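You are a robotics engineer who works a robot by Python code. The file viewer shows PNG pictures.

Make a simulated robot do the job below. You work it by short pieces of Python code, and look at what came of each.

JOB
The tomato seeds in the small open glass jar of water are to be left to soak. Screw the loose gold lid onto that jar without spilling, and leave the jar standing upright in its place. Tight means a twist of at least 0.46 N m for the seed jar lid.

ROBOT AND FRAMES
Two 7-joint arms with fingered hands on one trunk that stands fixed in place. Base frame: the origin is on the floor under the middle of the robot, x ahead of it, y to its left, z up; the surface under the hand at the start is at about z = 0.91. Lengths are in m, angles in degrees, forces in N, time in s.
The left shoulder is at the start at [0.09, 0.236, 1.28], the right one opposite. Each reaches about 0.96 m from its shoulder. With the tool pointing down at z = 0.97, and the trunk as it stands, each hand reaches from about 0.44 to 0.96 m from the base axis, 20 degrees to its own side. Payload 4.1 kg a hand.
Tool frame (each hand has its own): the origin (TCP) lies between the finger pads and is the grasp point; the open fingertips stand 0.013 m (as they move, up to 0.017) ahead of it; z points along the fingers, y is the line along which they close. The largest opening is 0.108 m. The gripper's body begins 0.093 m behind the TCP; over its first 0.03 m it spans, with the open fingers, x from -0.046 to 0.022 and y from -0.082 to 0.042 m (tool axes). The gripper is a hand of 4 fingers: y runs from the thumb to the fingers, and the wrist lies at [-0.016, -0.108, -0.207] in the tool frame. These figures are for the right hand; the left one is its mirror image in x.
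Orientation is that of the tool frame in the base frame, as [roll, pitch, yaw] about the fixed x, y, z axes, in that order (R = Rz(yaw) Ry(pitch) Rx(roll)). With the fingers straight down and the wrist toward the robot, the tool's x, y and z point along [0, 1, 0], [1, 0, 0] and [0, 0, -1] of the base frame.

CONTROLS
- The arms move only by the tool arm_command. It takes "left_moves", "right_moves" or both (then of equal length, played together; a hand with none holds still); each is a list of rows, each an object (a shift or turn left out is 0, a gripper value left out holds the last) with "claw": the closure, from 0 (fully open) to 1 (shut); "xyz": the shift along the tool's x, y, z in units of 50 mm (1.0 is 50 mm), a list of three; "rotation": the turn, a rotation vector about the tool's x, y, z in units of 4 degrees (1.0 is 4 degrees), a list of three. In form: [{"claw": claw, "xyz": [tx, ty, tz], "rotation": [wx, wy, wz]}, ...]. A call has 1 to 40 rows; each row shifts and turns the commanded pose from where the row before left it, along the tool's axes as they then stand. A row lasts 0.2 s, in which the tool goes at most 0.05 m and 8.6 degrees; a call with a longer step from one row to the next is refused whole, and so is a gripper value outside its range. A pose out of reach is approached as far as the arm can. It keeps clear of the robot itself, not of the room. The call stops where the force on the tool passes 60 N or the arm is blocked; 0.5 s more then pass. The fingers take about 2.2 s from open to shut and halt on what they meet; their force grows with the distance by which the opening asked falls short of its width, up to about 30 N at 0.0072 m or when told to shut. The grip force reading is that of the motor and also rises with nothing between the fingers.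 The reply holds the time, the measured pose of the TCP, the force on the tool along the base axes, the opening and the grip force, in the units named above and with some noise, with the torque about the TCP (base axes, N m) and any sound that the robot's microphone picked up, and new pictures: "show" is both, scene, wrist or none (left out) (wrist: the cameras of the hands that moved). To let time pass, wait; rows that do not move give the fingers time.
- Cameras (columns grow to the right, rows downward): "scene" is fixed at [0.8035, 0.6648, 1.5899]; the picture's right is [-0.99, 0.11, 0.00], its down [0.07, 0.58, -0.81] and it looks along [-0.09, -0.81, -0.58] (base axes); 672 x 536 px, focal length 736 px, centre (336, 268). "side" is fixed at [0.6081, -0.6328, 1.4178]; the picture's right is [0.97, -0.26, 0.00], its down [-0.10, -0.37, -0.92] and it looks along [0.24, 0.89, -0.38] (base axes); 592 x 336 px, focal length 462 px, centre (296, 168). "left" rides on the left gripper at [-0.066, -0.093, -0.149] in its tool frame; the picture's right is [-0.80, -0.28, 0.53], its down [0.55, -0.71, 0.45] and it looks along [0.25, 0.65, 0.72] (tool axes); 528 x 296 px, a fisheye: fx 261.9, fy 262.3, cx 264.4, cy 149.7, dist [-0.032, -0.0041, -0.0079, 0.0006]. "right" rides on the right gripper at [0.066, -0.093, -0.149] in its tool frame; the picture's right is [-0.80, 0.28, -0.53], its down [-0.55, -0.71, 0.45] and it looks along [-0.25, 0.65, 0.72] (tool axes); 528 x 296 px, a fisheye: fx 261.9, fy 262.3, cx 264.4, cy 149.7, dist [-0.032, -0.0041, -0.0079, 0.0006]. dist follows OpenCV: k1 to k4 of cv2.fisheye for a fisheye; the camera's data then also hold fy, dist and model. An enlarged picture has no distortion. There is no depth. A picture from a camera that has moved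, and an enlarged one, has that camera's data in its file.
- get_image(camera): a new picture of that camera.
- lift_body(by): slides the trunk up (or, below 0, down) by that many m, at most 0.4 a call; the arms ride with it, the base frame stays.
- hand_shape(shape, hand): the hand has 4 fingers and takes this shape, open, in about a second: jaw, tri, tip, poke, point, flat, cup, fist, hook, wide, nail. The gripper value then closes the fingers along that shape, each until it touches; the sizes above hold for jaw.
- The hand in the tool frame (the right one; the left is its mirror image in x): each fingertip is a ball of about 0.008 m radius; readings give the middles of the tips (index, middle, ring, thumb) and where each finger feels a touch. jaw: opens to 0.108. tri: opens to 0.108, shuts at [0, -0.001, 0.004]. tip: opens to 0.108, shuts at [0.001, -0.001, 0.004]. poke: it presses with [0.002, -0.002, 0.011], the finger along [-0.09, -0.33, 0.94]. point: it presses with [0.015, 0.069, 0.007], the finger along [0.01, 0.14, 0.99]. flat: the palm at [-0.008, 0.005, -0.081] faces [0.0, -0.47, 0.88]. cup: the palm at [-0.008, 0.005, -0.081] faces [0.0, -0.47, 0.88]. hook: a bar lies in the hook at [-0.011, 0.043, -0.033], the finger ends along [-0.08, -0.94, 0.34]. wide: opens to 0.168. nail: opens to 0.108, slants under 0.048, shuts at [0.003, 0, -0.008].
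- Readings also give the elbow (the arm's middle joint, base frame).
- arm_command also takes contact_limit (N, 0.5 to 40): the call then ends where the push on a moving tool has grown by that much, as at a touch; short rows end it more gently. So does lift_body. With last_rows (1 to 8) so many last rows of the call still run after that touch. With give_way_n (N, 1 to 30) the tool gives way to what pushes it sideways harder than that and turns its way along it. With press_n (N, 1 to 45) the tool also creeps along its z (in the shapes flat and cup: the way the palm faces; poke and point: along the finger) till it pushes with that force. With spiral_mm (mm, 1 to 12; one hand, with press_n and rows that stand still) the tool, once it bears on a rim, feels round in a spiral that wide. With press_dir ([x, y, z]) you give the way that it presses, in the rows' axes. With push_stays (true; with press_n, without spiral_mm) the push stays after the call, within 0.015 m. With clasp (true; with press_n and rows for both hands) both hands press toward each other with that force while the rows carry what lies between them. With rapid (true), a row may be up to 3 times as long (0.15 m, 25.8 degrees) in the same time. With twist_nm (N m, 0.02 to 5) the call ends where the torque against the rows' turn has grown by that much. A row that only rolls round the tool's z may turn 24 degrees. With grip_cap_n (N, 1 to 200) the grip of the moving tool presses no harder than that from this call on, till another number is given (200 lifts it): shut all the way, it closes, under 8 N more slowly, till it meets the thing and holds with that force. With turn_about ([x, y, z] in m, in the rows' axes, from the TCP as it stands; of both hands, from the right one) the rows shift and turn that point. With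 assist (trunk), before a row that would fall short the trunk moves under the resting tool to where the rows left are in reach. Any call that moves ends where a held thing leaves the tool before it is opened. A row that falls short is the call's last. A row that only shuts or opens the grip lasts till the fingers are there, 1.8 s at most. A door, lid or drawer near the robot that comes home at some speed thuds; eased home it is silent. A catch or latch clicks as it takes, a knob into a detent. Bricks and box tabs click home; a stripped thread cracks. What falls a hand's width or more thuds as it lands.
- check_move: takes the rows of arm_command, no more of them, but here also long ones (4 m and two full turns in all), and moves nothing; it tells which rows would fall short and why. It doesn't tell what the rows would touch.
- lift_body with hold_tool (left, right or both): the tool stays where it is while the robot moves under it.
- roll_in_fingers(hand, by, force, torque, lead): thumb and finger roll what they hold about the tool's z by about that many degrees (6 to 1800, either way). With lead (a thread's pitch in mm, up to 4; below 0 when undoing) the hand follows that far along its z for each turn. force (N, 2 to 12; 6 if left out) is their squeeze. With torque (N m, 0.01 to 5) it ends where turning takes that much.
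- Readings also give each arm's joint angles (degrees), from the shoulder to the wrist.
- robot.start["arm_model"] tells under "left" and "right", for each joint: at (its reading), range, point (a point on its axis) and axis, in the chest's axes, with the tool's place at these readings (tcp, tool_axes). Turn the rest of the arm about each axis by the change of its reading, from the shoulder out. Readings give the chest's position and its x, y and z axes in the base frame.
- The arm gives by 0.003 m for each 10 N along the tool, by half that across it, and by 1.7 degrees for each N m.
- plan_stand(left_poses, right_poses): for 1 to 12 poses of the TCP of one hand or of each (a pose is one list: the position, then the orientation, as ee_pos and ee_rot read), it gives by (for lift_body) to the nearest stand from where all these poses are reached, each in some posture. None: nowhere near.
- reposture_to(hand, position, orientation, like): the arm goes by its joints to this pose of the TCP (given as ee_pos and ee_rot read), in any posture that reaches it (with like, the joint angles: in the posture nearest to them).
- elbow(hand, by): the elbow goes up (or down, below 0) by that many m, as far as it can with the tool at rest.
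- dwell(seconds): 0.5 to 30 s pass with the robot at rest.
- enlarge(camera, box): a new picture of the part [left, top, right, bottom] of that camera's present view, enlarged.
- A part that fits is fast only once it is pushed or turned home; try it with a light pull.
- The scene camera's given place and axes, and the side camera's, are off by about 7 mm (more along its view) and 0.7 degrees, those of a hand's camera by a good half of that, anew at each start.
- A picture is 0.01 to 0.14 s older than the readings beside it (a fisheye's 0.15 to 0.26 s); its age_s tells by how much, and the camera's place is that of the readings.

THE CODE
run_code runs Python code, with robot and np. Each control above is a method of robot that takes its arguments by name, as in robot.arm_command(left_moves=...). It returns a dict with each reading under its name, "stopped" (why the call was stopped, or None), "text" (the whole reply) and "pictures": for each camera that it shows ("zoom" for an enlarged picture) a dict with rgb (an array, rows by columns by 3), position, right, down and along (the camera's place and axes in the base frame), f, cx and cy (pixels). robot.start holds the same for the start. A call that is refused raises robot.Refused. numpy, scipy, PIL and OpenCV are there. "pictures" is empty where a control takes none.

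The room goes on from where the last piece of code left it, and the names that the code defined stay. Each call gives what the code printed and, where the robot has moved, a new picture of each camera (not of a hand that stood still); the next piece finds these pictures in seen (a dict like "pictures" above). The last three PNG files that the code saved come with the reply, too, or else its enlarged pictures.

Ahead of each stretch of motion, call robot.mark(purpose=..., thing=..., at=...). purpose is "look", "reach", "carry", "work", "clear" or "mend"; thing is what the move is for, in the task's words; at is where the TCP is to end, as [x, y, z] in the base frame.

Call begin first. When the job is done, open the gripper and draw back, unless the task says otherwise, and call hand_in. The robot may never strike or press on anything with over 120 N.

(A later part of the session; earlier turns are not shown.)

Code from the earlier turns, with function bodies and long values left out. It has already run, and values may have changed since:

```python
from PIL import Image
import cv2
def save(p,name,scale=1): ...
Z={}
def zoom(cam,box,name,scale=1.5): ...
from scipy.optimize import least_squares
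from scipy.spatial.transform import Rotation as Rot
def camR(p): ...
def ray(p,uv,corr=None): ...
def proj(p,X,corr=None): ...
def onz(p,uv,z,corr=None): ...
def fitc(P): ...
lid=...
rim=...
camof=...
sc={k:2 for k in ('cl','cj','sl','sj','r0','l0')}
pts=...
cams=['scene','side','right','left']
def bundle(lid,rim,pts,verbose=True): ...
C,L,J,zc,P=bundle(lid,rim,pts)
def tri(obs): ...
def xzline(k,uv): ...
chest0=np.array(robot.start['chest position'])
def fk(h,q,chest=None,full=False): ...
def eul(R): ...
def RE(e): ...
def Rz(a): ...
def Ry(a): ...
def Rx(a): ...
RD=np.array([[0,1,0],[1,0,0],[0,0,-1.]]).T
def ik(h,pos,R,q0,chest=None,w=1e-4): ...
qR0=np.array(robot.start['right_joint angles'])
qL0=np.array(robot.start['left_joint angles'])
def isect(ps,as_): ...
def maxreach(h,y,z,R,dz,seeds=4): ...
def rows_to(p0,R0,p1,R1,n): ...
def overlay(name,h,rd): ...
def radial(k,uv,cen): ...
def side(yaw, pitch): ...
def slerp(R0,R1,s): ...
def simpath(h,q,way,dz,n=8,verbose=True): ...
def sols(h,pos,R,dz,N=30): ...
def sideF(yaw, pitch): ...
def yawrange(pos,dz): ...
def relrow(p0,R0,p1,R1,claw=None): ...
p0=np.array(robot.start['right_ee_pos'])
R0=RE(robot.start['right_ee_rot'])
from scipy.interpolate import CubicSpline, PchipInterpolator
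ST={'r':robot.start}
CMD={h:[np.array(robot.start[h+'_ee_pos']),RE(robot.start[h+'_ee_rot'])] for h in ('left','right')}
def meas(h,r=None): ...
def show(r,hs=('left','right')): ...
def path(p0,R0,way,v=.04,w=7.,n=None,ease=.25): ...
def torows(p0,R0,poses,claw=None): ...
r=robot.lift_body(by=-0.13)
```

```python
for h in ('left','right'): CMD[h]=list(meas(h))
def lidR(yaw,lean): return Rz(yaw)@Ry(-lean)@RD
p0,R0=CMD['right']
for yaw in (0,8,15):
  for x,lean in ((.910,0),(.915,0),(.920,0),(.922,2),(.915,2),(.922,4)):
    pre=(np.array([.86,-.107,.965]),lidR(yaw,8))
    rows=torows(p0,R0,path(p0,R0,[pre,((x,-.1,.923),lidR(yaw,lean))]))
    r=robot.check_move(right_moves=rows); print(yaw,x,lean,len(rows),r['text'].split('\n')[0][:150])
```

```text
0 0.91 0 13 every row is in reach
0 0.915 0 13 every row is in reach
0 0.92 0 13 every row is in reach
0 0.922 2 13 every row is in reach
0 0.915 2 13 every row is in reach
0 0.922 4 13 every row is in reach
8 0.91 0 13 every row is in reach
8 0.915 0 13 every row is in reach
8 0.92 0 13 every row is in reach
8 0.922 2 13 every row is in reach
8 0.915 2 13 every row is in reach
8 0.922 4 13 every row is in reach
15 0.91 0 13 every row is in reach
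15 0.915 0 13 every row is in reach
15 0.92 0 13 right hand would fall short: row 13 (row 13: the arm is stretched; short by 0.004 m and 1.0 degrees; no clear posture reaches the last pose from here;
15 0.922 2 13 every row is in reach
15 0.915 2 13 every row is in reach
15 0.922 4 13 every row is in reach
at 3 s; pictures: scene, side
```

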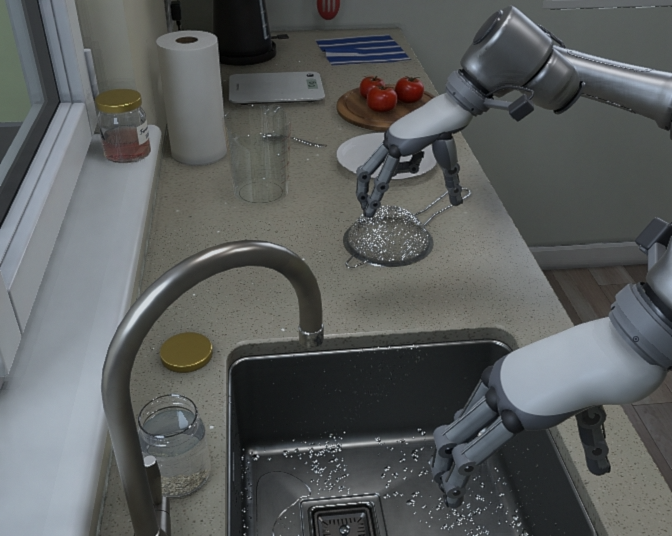

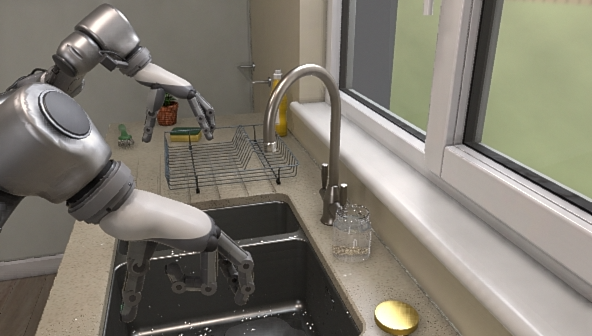

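```python
def go(hs,claw=None,v=.04,w=7.,n=None,ease=.25,check=True,**kw):
    """hs: {hand: [waypoints]}"""
    claw=claw or {}
    if n is None: n=max(len(path(*CMD[h],way,v,w,None,ease)) for h,way in hs.items())
    args={};ends={}
    for h,way in hs.items():
        poses=path(*CMD[h],way,v,w,n,ease); ends[h]=poses[-1]
        args[h+'_moves']=torows(*CMD[h],poses,claw.get(h))
    if check:
        c=robot.check_move(**args)
        if 'every row is in reach' not in c['text']: print('NOT MOVED',c['text']); return None
    r=robot.arm_command(**args,**kw)
    show(r,list(hs))
    for h in hs:
        CMD[h]=list(ends[h]) if r['stopped'] is None else list(meas(h))
        p,R=meas(h); print(h,'rows',n,'err mm',((p-ends[h][0])*1000).round(1),'deg',np.degrees(Rot.from_matrix(R@ends[h][1].T).as_rotvec()).round(2))
    return r
r=go({'right':[((.80,-.115,.985),lidR(4,6)),((.885,-.102,.95),lidR(4,6))]},claw={'right':.1})
```

```text
t 6.4 stopped None chest [0.006, 0.0017, 1.1359]
right [0.8843, -0.1022, 0.9497] [173.9, 0.2, 94.1] F [-0.3, 0.5, 0.8] M [0.03, 0.01, -0.01] open 0.0996 grip 0.0
   q [77.0, 30.1, -63.0, 64.3, 47.3, -62.4, 50.5] elbow [0.4667, -0.308, 1.1011] tips [[0.0088, 0.0551, 0.0063], [-0.0101, 0.0568, 0.0045], [-0.027, -0.0069, -0.0602], [-0.0071, -0.056, 0.0024]]
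    right joints allow a turn about the tool's z of : [60.0, -50.0]
right rows 11 err mm [-0.7 -0.2 -0.3] deg [-0.19 -0.11  0.1 ]
at 6 s; pictures: scene, right, side
```

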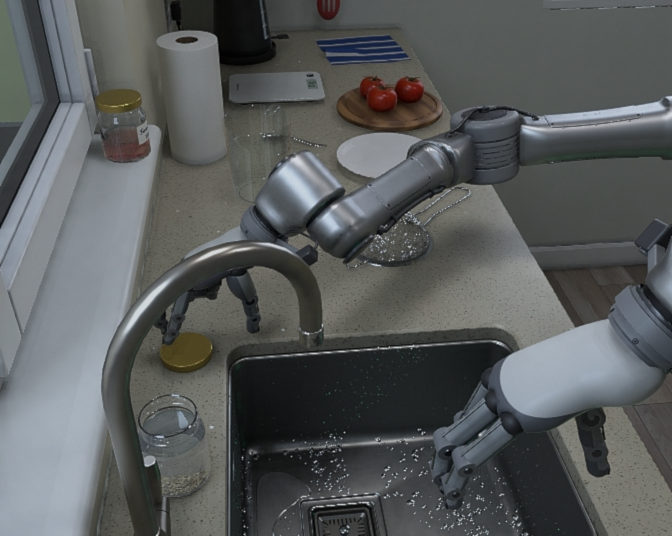

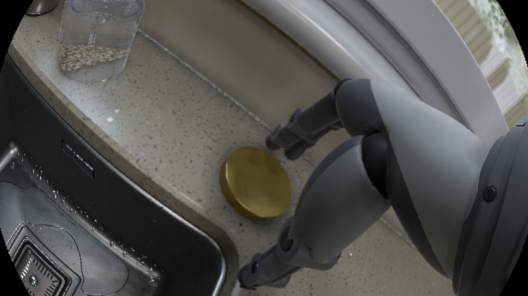

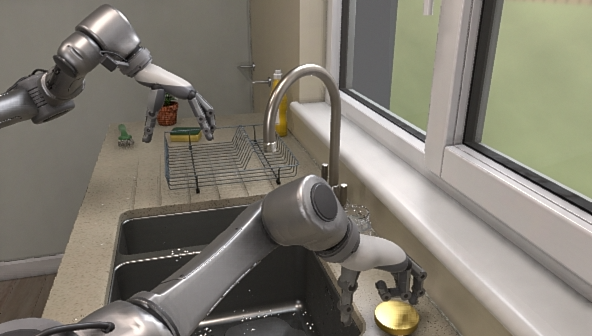

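```python
RD1={}
def zoom2(cam,box,name,h='right',grid=True):
    p=zoom(cam,box,name,2); camof[name]=cam; sc[name]=2; RD1[name]=ST['r']
    return p
def draw(name,circles=(),tips=('right',),pts3=()):
    p=Z[name]; im=cv2.resize(p['rgb'],None,fx=2,fy=2,interpolation=cv2.INTER_CUBIC).copy(); c=C[camof[name]]; rd=RD1[name]
    for cen,rad,*ax in circles:
        a=np.linspace(0,2*np.pi,48,endpoint=False); Rr=ax[0] if ax else np.eye(3)
        for uv in proj(p,np.array(cen)+(np.stack([np.cos(a),np.sin(a),0*a],1)*rad)@Rr.T,c)*2: cv2.circle(im,tuple(int(round(v)) for v in uv),1,(255,0,0),-1)
    for h in tips:
        t,R=meas(h,rd)
        for f in rd[h+'_fingertips']:
            X=t+R@np.array(f); uv=proj(p,X,c)[0]*2
            rr=.008*2*p['f']/((X-p['position'])@p['along'])
            if rr>0 and np.all(np.abs(uv)<5000): cv2.circle(im,tuple(int(round(v)) for v in uv),int(rr),(0,255,255),1); print(name,h,uv.round(0),round(rr))
    for X in pts3:
        uv=proj(p,X,c)[0]*2; cv2.drawMarker(im,tuple(int(round(v)) for v in uv),(0,255,0),cv2.MARKER_CROSS,10,1)
    Image.fromarray(im).save(name+'.png')
zoom2('right',[195,110,325,240],'r1'); draw('r1',[(L[:3],L[3])],pts3=[P['w2'],P['d1']])
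zoom2('side',[325,255,445,336],'s1'); draw('s1',[(L[:3],L[3])])
zoom2('scene',[145,285,275,385],'c1'); draw('c1',[(L[:3],L[3])])
```

```text
r1 right [616. 264.] 72
r1 right [761. 339.] 70
r1 right [1291.  710.] 111
r1 right [ 420. 1371.] 105
s1 right [760. 330.] 41
s1 right [822. 379.] 42
s1 right [556. 252.] 46
s1 right [268. 544.] 44
c1 right [259. 579.] 63
c1 right [245. 473.] 62
c1 right [744. -18.] 63
c1 right [1120.  445.] 61
at 6 s; pictures: r1.png, s1.png, c1.png
```

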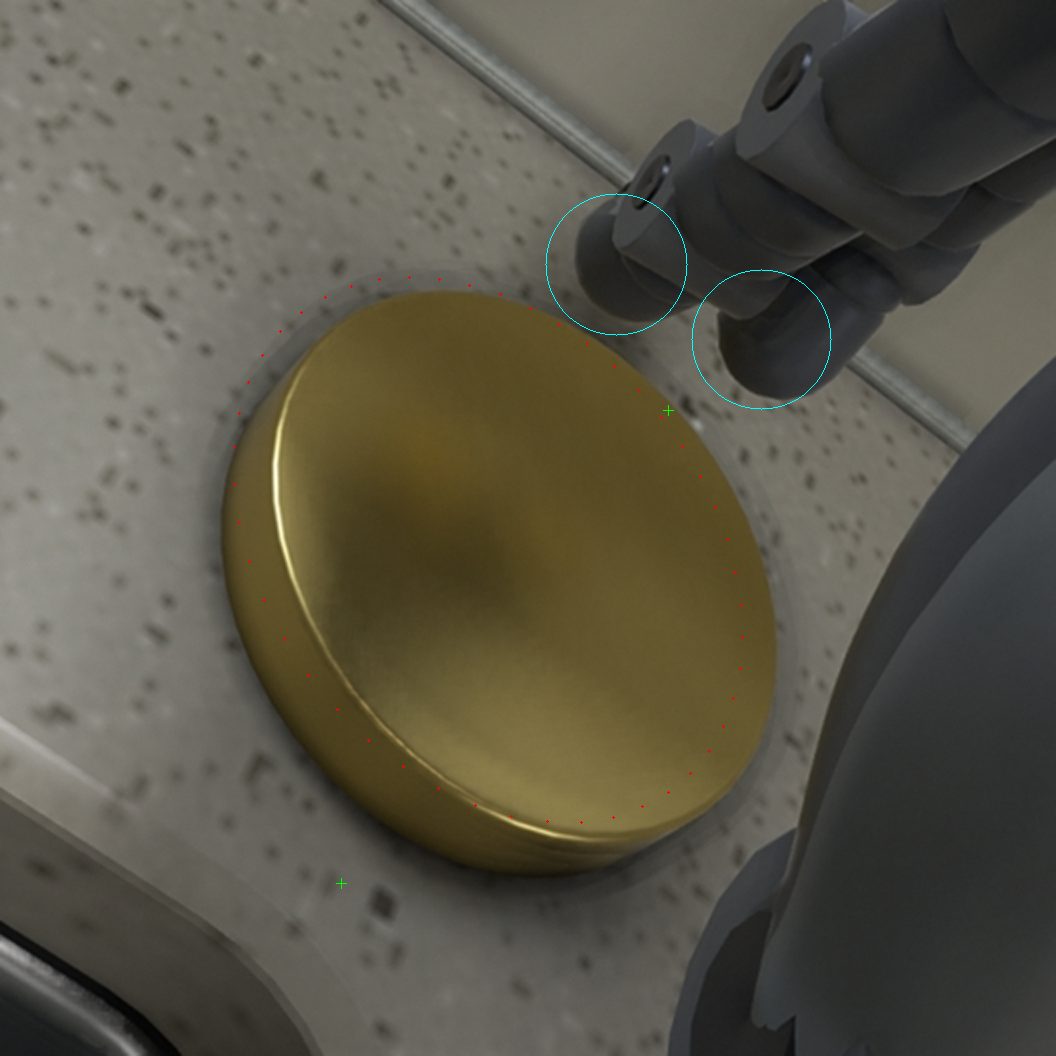

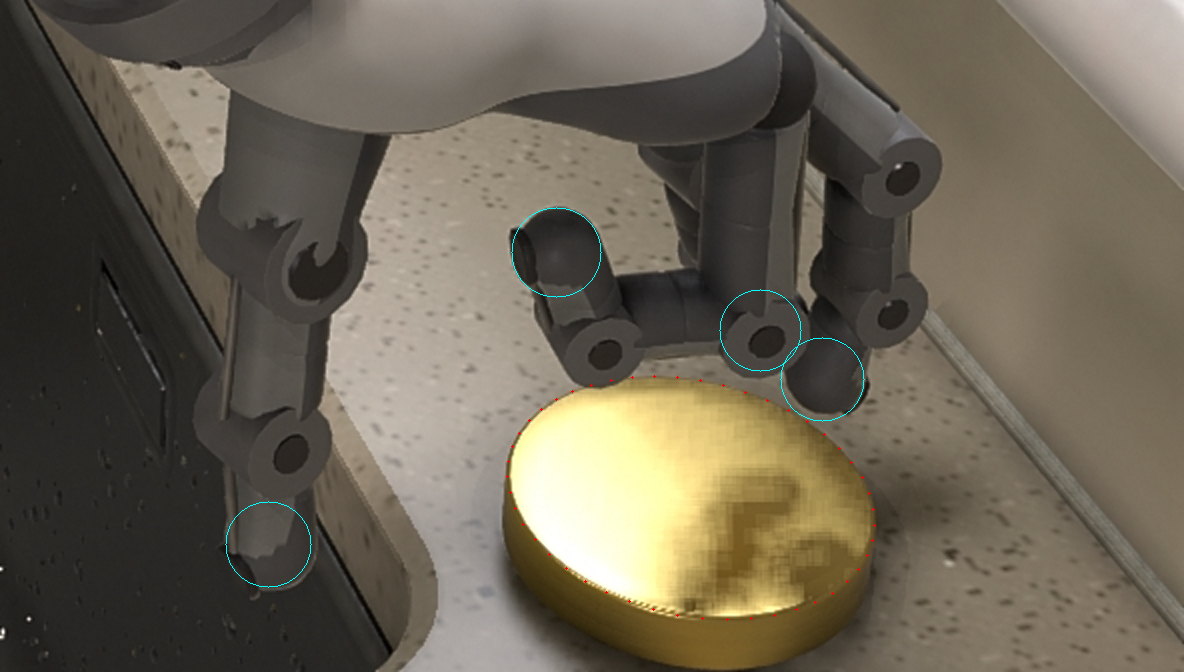

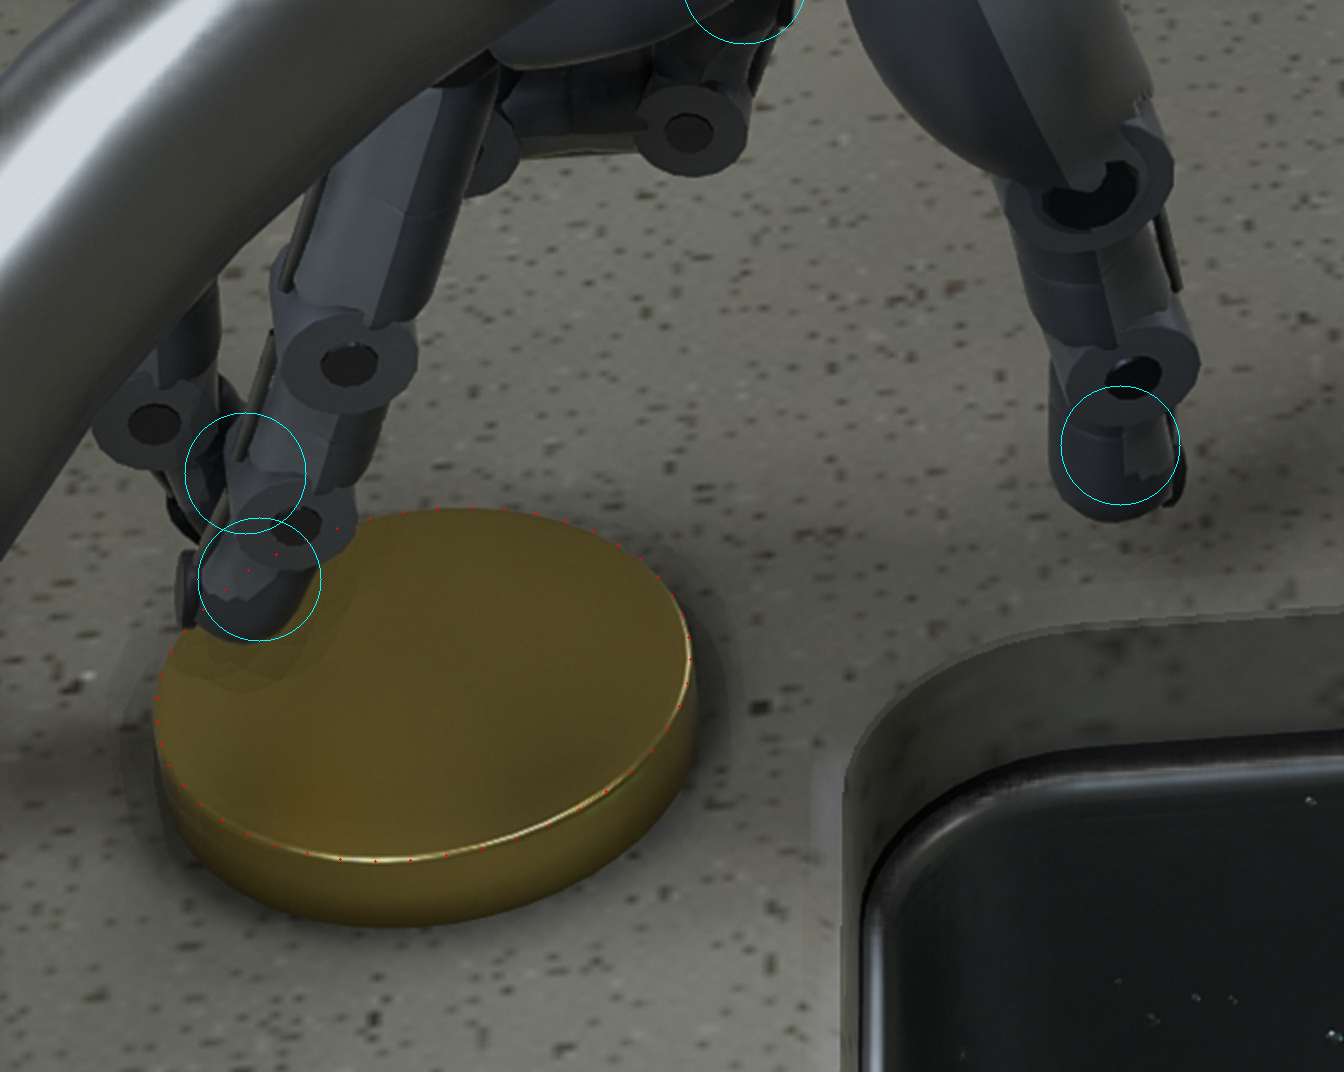

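```python
for k in ('shand','chand','chandR'): RD1[k]=robot.start
tipobs=[('r1','right',0,(638,260)),('r1','right',1,(781,338)),('s1','right',3,(272,545)),('s1','right',1,(825,372)),('s1','right',2,(556,253)),('c1','right',0,(250,585)),('c1','right',3,(1112,459)),
('shand','right',3,(324,607)),('chand','left',3,(1205,857)),('chand','left',2,(590,978)),('chandR','right',3,(934,841)),('chandR','right',0,(255,920))]
lid['r1']=[(275,470),(292,385),(340,322),(400,296),(460,292),(560,322),(650,385),(730,490),(770,590),(775,680),(745,770),(680,822),(590,840),(500,815),(420,765),(340,665),(290,560)]
pts['w2'][0]['r1']=(697,424); pts['d1'][0]['r1']=(383,903)
def tipw(k,h,i):
    t,R=meas(h,RD1[k]); return t+R@np.array(RD1[k][h+'_fingertips'][i])
def bundle(verbose=True):
    names=list(pts)
    def unpack(x):
        C={c:x[6*i:6*i+6] for i,c in enumerate(cams)}; i=24
        L=x[i:i+4]; J=x[i+4:i+8]; zc=x[i+8]; P={n:x[i+9+3*j:i+12+3*j] for j,n in enumerate(names)}
        return C,L,J,zc,P
    def perp(k,uv,X,C):
        o,d=ray(Z[k],np.array(uv)/sc.get(k,1),C[camof[k]]); d=d[0]; v=X-o; return v-d*(d@v)
    def res(x):
        C,L,J,zc,P=unpack(x); r=[]
        for c in cams:
            s=(1 if c in('scene','side') else .55)
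            r+=list(C[c][:3]/(np.array([.004,.004,.007])*s))+list(C[c][3:]/(np.radians(.45)*s))
        for dd,Q in ((lid,L),(rim,J)):
            for k,v in dd.items():
                W=onz(Z[k],np.array(v)/sc.get(k,1),Q[2],C[camof[k]])
                r+=list((np.linalg.norm(W[:,:2]-Q[:2],axis=1)-Q[3])/(.0008 if camof[k] in('scene','side') else .0015))
        for n in names:
            for k,uv in pts[n][0].items(): r+=list(perp(k,uv,P[n],C)/(.0005 if camof[k] in('scene','side') else .001)/(3 if n=='drain' else 1))
            if pts[n][1]: r.append((P[n][2]-zc)/.0002)
        for k,h,i,uv in tipobs: r+=list(perp(k,uv,tipw(k,h,i),C)/.0009)
        r.append((zc-.91)/.005)
        return np.array(r)
    x0=np.r_[np.zeros(24),.92,-.1,.92,.034,.92,.1,1.,.03,.91,np.tile([.85,0,.91],len(names))]
    s=least_squares(res,x0,x_scale=.01); out=unpack(s.x)
    cov=np.linalg.inv(s.jac.T@s.jac); sd=unpack(np.sqrt(np.diag(cov)))
    if verbose:
        print('cost',s.cost,len(s.fun))
        for c in cams: print(c,(out[0][c][:3]*1000).round(1),np.degrees(out[0][c][3:]).round(2))
        print('lid',out[1].round(4),sd[1].round(4));print('rim',out[2].round(4),sd[2].round(4));print('zc',out[3],sd[3])
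        for n in names: print(n,out[4][n].round(4))
        for k,h,i,uv in tipobs: print(k,h,i,(perp(k,uv,tipw(k,h,i),out[0])*1000).round(1))
    return out
C,L,J,zc,P=bundle()
for k,uvs in (('cl',[(590,824),(800,785),(400,780),(950,700)]),('r1',[(222,520),(260,690),(380,815),(540,877)]),('s1',[(720,668),(600,640),(840,625)])):
    for uv in uvs:
        o,d=ray(Z[k],np.array(uv)/2,C[camof[k]]);d=d[0]
        print(k,(np.linalg.norm(onz(Z[k],np.array(uv)/2,zc,C[camof[k]])[0,:2]-L[:2])).round(4),end=' ')
```

```text
cost 28.967735995451072 235
scene [-5.9  1.   1.8] [ 0.31  0.35 -0.2 ]
side [ 1.9 -1.9  7.8] [-0.02  0.3  -0.05]
right [-4.4 -0.6  1.2] [-0.41  0.21  0.22]
left [ 2.1  0.7 -1.9] [-0.07  0.38 -0.17]
lid [ 0.9208 -0.1007  0.9225  0.0342] [0.0005 0.0005 0.0005 0.0001]
rim [0.9207 0.0984 1.0042 0.0302] [0.0006 0.0006 0.0006 0.0001]
zc 0.9109574511869103 0.0005827979534642504
w1 [0.8845 0.033  0.9109]
w2 [ 0.967  -0.1191  0.911 ]
d1 [ 0.8784 -0.1034  0.911 ]
lev [0.9305 0.1753 1.024 ]
drain [0.7198 0.0544 0.7149]
r1 right 0 [-0.3 -0.5 -0.2]
r1 right 1 [ 0.  -0.3  0.2]
s1 right 3 [-0.4  0.5  0.4]
s1 right 1 [-0.4 -0.3 -0.6]
s1 right 2 [0.3 0.2 0.5]
c1 right 0 [-0.1  0.4 -0.4]
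c1 right 3 [-0.5 -0.1  0.1]
shand right 3 [0. 0. 0.]
chand left 3 [-0.7  0.7 -0.2]
chand left 2 [ 0.6  0.  -0.2]
chandR right 3 [-0.6  0.1  0.2]
chandR right 0 [ 2.  -0.2 -0.3]
cl 0.0345 cl 0.034 cl 0.035 cl 0.0346 r1 0.0341 r1 0.0348 r1 0.0339 r1 0.0347 s1 0.0341 s1 0.0342 s1 0.0335
at 6 s; pictures: none, as the robot has not moved
```

```python
n=9
r=go({'right':[((.911,-.1012,.938),lidR(4,6)),((.9185,-.1005,.929),lidR(4,3))]},claw={'right':[.1]*6+[.15,.2,.22]},n=n,contact_limit=4)
t,R=meas('right'); print([(t+R@np.array(f)).round(4) for f in r['right_fingertips']])
zoom2('right',[195,110,325,240],'r2'); draw('r2',[(L[:3],L[3])])
zoom2('side',[345,235,465,336],'s2'); draw('s2',[(L[:3],L[3])])
zoom2('scene',[125,285,255,385],'c2'); draw('c2',[(L[:3],L[3])])
```

```text
t 9.7 stopped None chest [0.0061, 0.0019, 1.1359]
right [0.9184, -0.0996, 0.9287] [176.7, 0.3, 94.3] F [-0.7, 0.3, 0.1] M [0.03, 0.01, 0.0] open 0.0895 grip 0.0
   q [81.3, 20.9, -63.6, 42.4, 54.8, -56.6, 38.5] elbow [0.4729, -0.2433, 1.111] tips [[0.0089, 0.0528, 0.0054], [-0.0095, 0.0483, 0.0031], [-0.0273, -0.0081, -0.061], [-0.0055, -0.0461, 0.0041]]
    right joints allow a turn about the tool's z of : [30.0, -20.0]
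right rows 9 err mm [-0.1  0.9 -0.3] deg [-0.28 -0.32  0.3 ]
[array([ 0.9706, -0.0868,  0.9263]), array([ 0.9674, -0.1054,  0.9284]), array([ 0.9089, -0.1274,  0.9893]), array([ 0.8732, -0.1086,  0.922 ])]
r2 right [638. 284.] 72
r2 right [771. 394.] 72
r2 right [1344.  737.] 112
r2 right [ 475. 1246.] 100
s2 right [698. 443.] 32
s2 right [726. 487.] 33
s2 right [569. 374.] 36
s2 right [366. 588.] 34
c2 right [228. 757.] 62
c2 right [264. 646.] 61
c2 right [677. 143.] 62
c2 right [1000.  616.] 60
at 10 s; pictures: scene, right, side, r2.png, s2.png, c2.png
```

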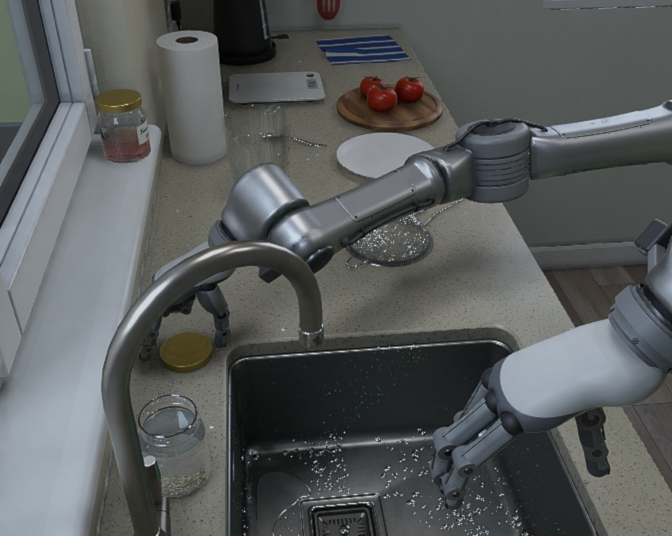

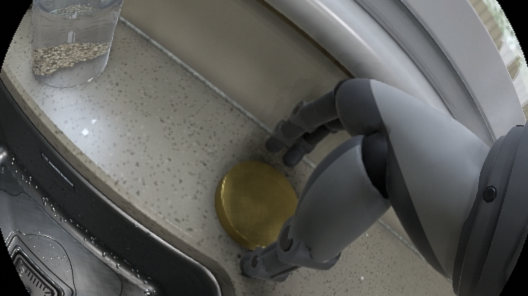

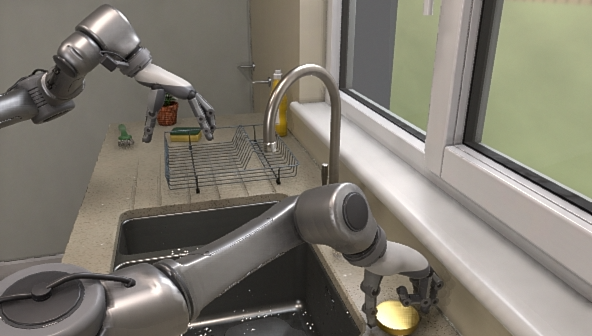

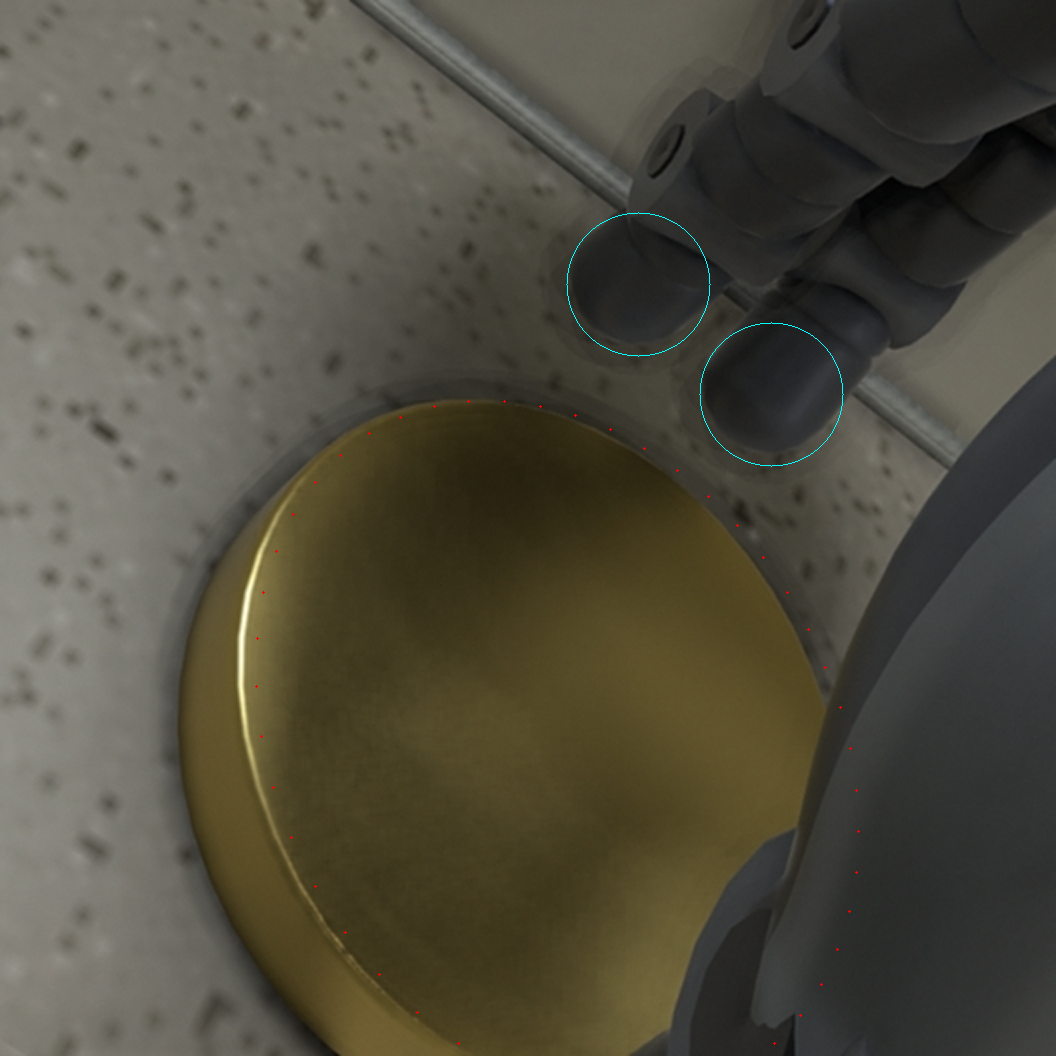

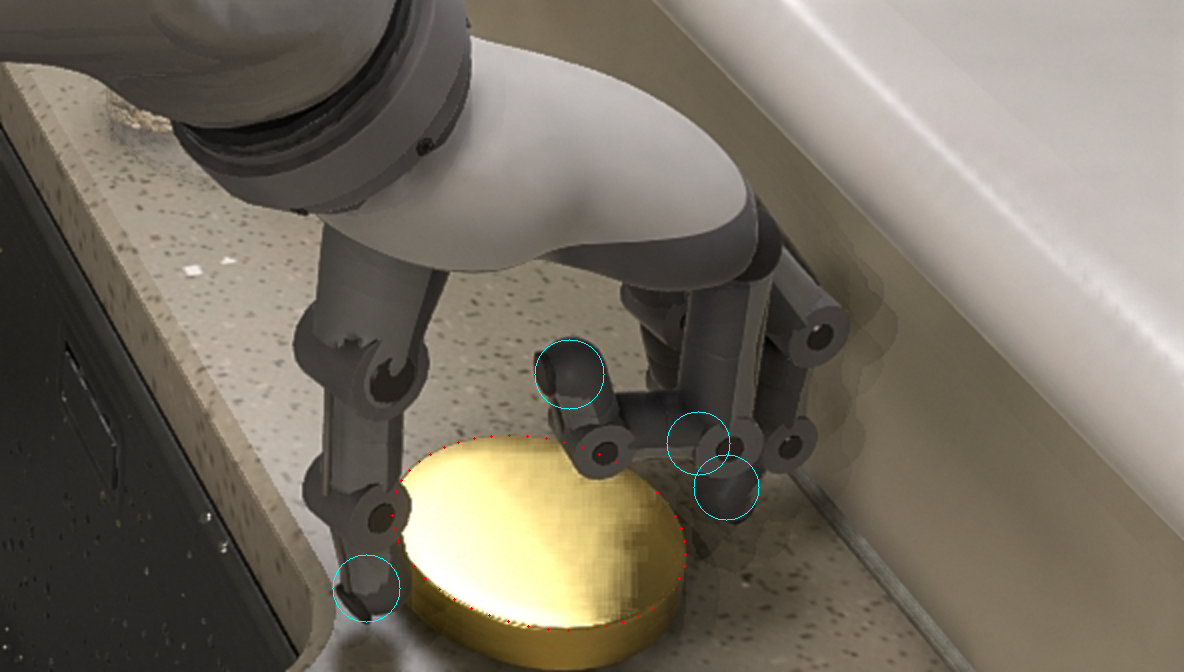

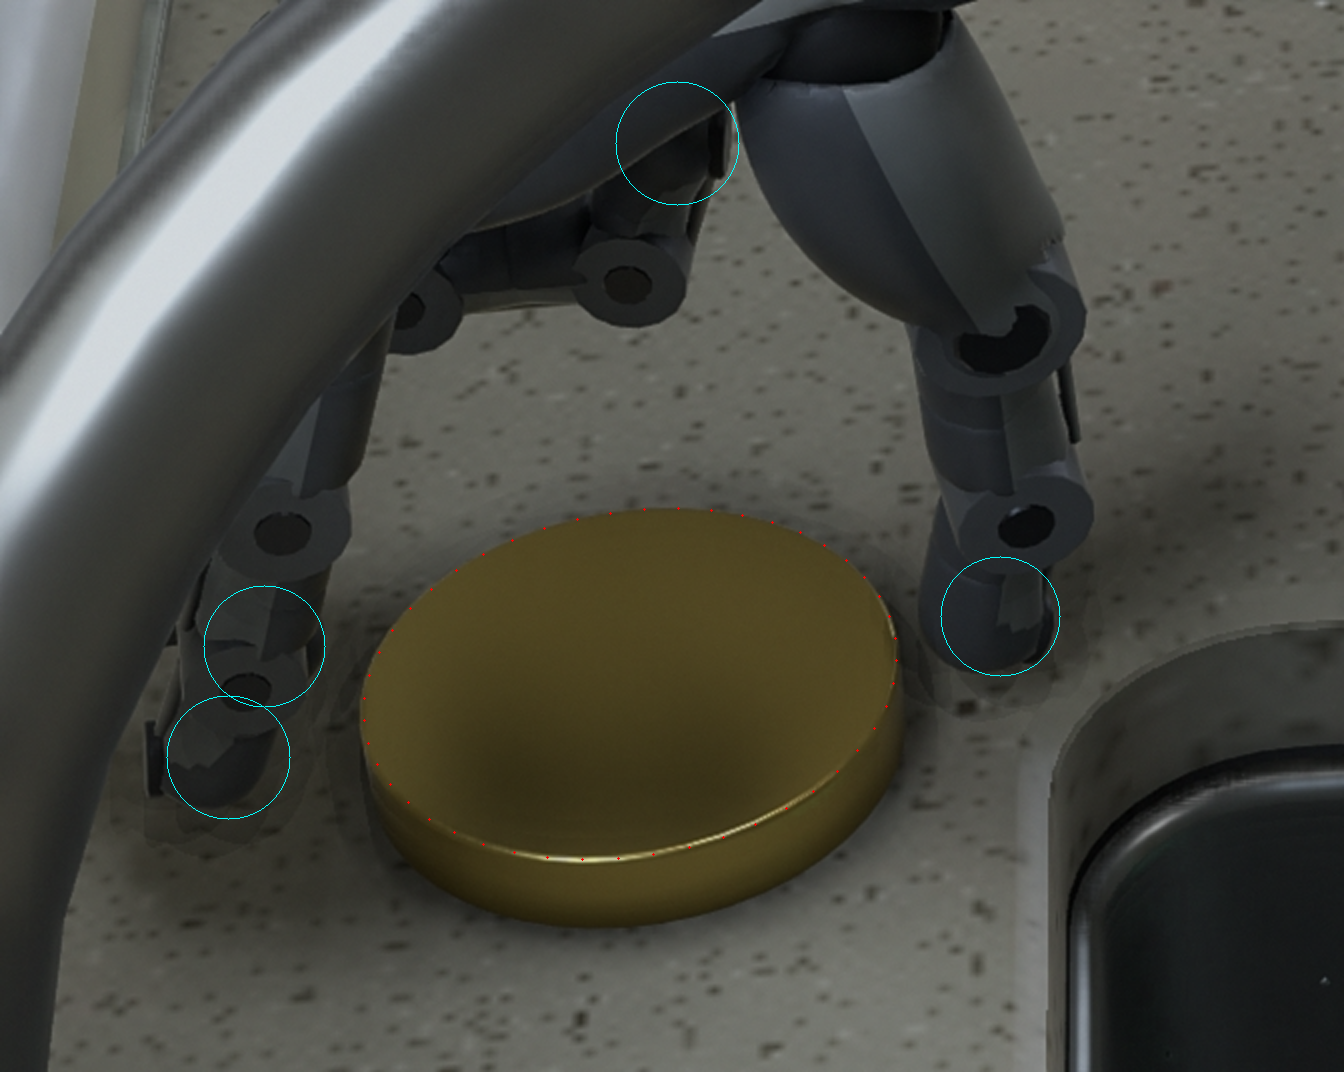

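```python
r=go({'right':[((.9172,-.1012,.9258),lidR(4,.3)),((.9172,-.1012,.9222),lidR(4,.2))]},n=6,contact_limit=2)
t,R=meas('right'); print([(t+R@np.array(f)).round(4) for f in r['right_fingertips']])
zoom2('side',[345,235,465,336],'s2'); draw('s2',[(L[:3],L[3])])
zoom2('scene',[125,300,255,400],'c2'); draw('c2',[(L[:3],L[3])])
```

```text
t 12.0 stopped None chest [0.0061, 0.0018, 1.1359]
right [0.9178, -0.1012, 0.9235] [179.3, -0.1, 94.3] F [-0.4, 0.2, -0.1] M [0.02, -0.01, 0.02] open 0.0861 grip 0.0
   q [83.0, 18.0, -63.2, 34.9, 59.0, -56.8, 33.2] elbow [0.4735, -0.2218, 1.1182] tips [[0.0093, 0.0496, 0.0048], [-0.01, 0.0495, 0.0041], [-0.0273, -0.0081, -0.061], [-0.0058, -0.0499, 0.0028]]
    right joints allow a turn about the tool's z of : [20.0, -10.0]
right rows 6 err mm [0.6 0.  1.3] deg [ 0.14 -0.49  0.3 ]
[array([ 0.9666, -0.0882,  0.9193]), array([ 0.968 , -0.1075,  0.92  ]), array([ 0.911 , -0.1292,  0.9843]), array([ 0.8685, -0.1107,  0.9201])]
s2 right [683. 473.] 32
s2 right [728. 521.] 33
s2 right [580. 396.] 36
s2 right [350. 604.] 34
c2 right [268. 632.] 62
c2 right [270. 529.] 61
c2 right [665.  10.] 62
c2 right [1037.  459.] 60
at 12 s; pictures: scene, right, side, s2.png, c2.png
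```

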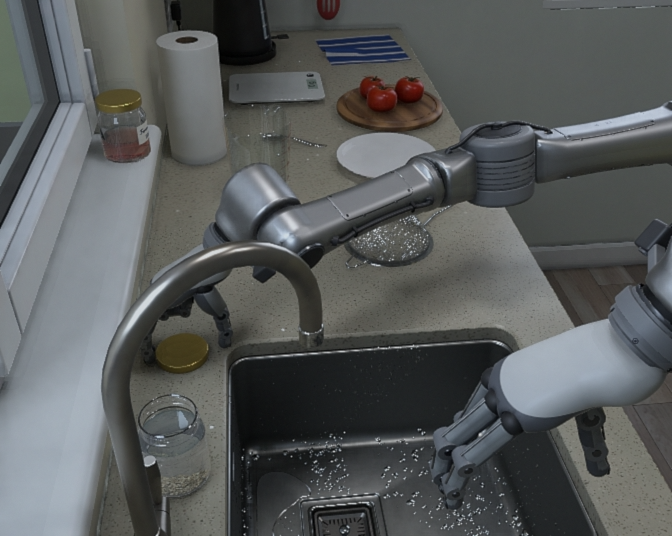

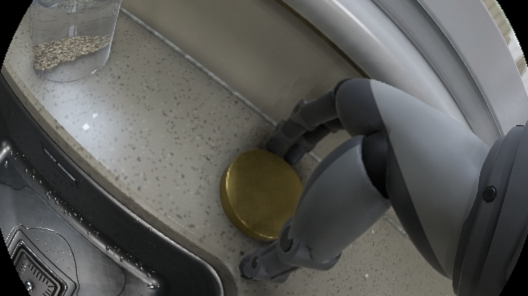

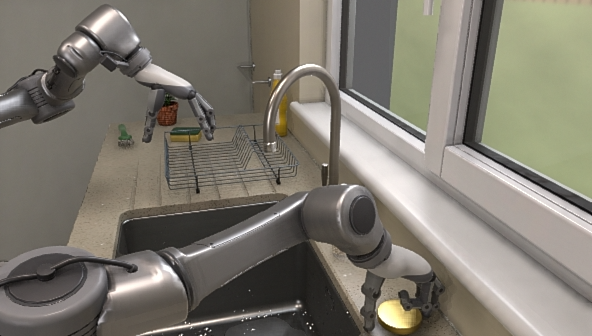

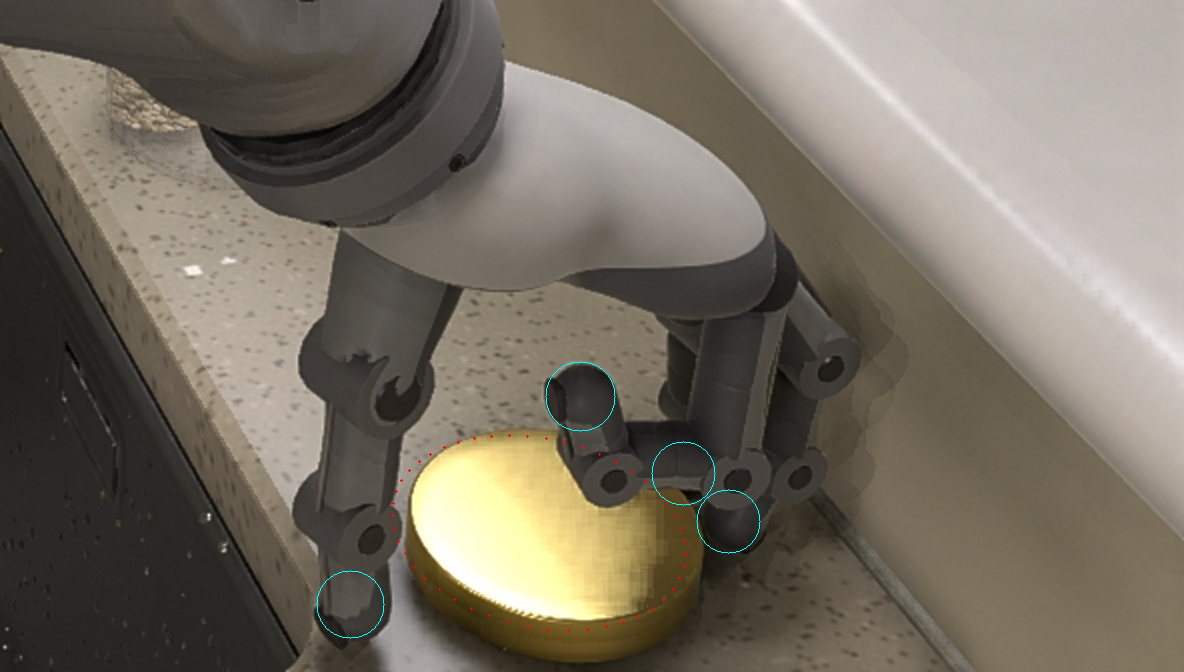

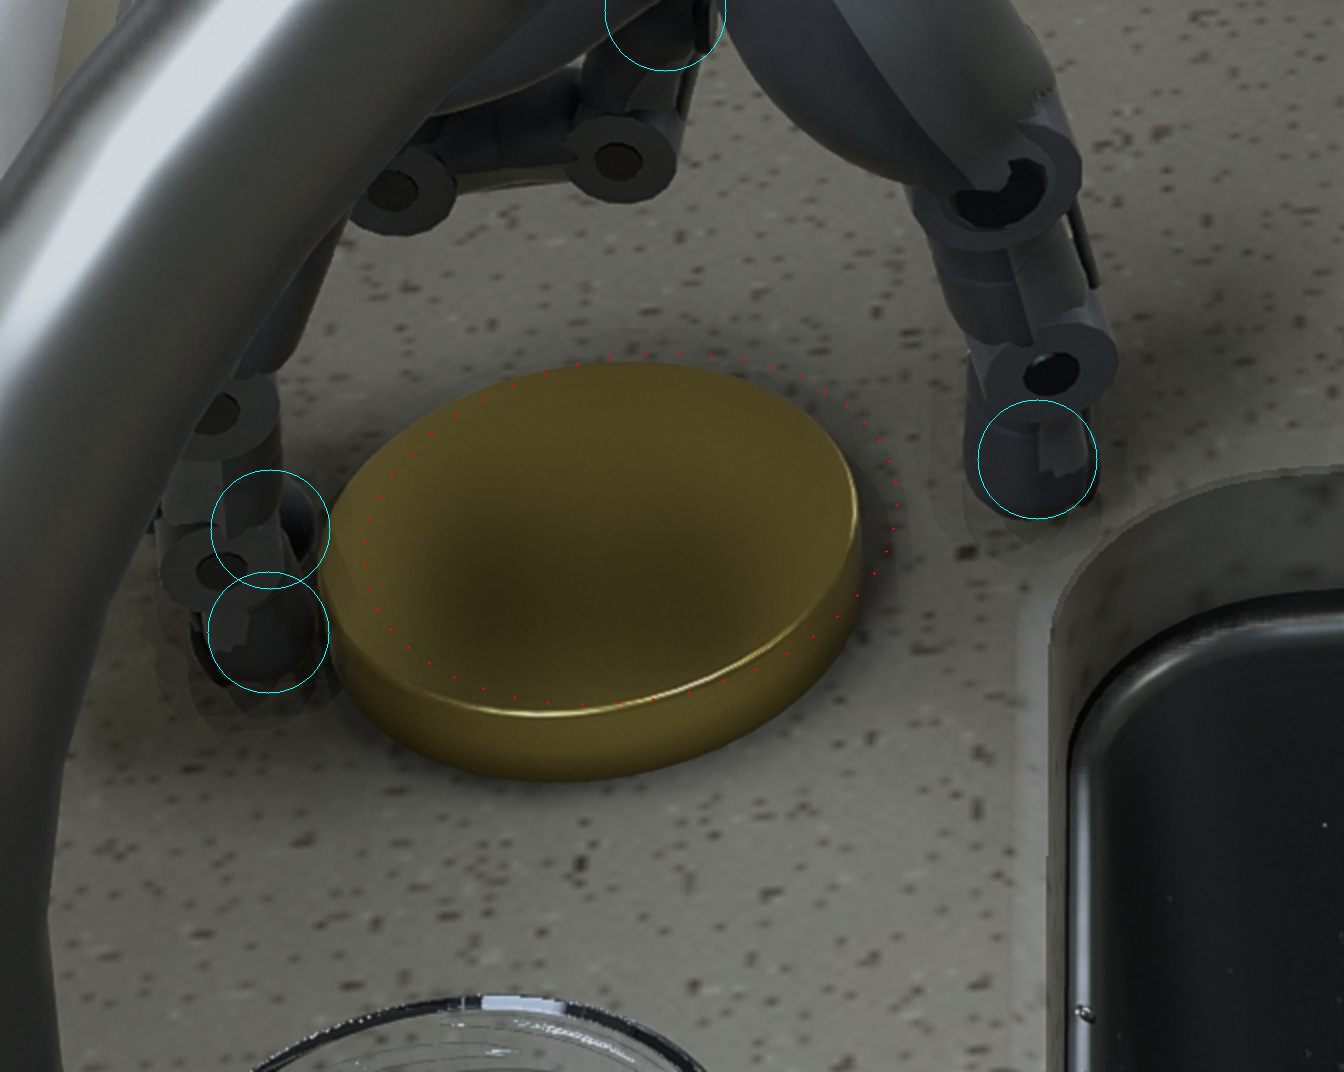

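```python
r=go({'right':[((.9175,-.1008,.9195),lidR(4,.2))]},n=4,ease=0.01,contact_limit=1.5)
t,R=meas('right'); print([(t+R@np.array(f)).round(4) for f in r['right_fingertips']])
```

```text
t 13.0 stopped stopped in row 3 (right hand): the force on the tool changed by as much as was asked; the commanded pose now lies on the row's line, as far along as the tool got chest [0.0061, 0.002, 1.1359]
right [0.9176, -0.1013, 0.9218] [179.3, -0.1, 94.3] F [0.8, -0.5, 1.1] M [0.02, -0.04, -0.04] open 0.0861 grip 0.0
   q [82.9, 18.0, -63.1, 34.9, 58.9, -56.8, 33.1] elbow [0.4735, -0.2218, 1.1182] tips [[0.0093, 0.0496, 0.0048], [-0.0094, 0.0504, 0.0039], [-0.0273, -0.0081, -0.061], [-0.0058, -0.0499, 0.0028]]
    right_touch : [None, [-0.0129, 0.0511, 0.0137], None, None]
    right joints allow a turn about the tool's z of : [20.0, -10.0]
    stopped in row 3 (right hand) : the force on the tool changed by as much as was asked; the commanded pose now lies on the row's line, as far along as the tool got
right rows 4 err mm [ 0.1 -0.5  2.3] deg [ 0.14 -0.49  0.3 ]
[array([ 0.9664, -0.0883,  0.9176]), array([ 0.9686, -0.1069,  0.9185]), array([ 0.9108, -0.1293,  0.9826]), array([ 0.8683, -0.1108,  0.9184])]
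at 13 s; pictures: scene, side
```

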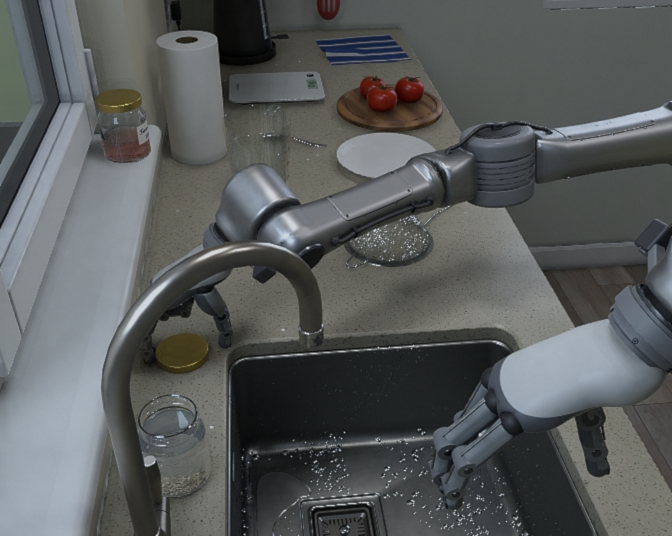

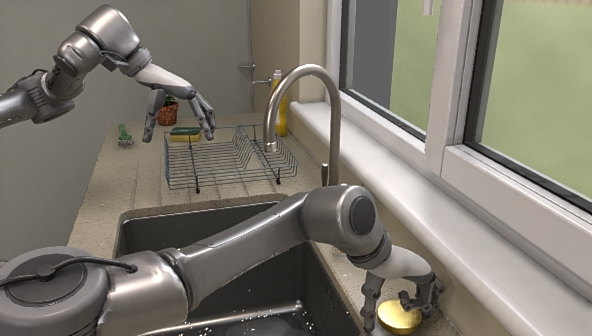

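```python
r=robot.arm_command(right_moves=[{'xyz':[0,0,-.0005/.05],'claw':.27},{'claw':.34},{'claw':.40},{'claw':1.0},{},{}],grip_cap_n=24)
show(r,['right']); CMD['right']=list(meas('right'))
t,R=meas('right'); print([(t+R@np.array(f)).round(4) for f in r['right_fingertips']])
zoom2('right',[195,130,325,260],'r3'); draw('r3',[(L[:3],L[3])])
zoom2('side',[345,255,465,336],'s3'); draw('s3',[(L[:3],L[3])])
zoom2('scene',[125,300,255,400],'c3'); draw('c3',[(L[:3],L[3])])
```

```text
t 15.0 stopped None chest [0.0061, 0.0021, 1.1359]
right [0.9184, -0.1021, 0.9232] [179.3, 0.0, 94.3] F [0.4, -0.7, 0.5] M [-0.02, -0.01, -0.01] open 0.0589 grip 24.0
   q [83.1, 17.8, -63.1, 34.3, 59.2, -56.7, 32.7] elbow [0.4705, -0.2206, 1.1198] tips [[0.0101, 0.0409, 0.004], [-0.0106, 0.0392, 0.0036], [-0.0268, -0.0052, -0.0708], [-0.0041, -0.0387, 0.0031]]
    left_mean force : [-0.08, 0.06, -0.07]
    right_mean force : [0.24, -0.1, 0.49]
    right_touch : [[0.0084, 0.0359, 0.0046], [-0.0092, 0.0349, 0.005], None, [-0.0017, -0.0326, 0.0025]]
    right joints allow a turn about the tool's z of : [20.0, -10.0]
[array([ 0.9585, -0.089 ,  0.9197]), array([ 0.9583, -0.1097,  0.9201]), array([ 0.9144, -0.1293,  0.9939]), array([ 0.8802, -0.1091,  0.9196])]
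r3 right [603. 200.] 74
r3 right [750. 311.] 72
r3 right [1432.  507.] 114
r3 right [490. 983.] 96
s3 right [671. 432.] 40
s3 right [723. 499.] 41
s3 right [599. 280.] 45
s3 right [345. 572.] 42
c3 right [333. 621.] 62
c3 right [346. 512.] 61
c3 right [631. -47.] 62
c3 right [948. 475.] 60
at 15 s; pictures: scene, right, side, r3.png, s3.png, c3.png
```

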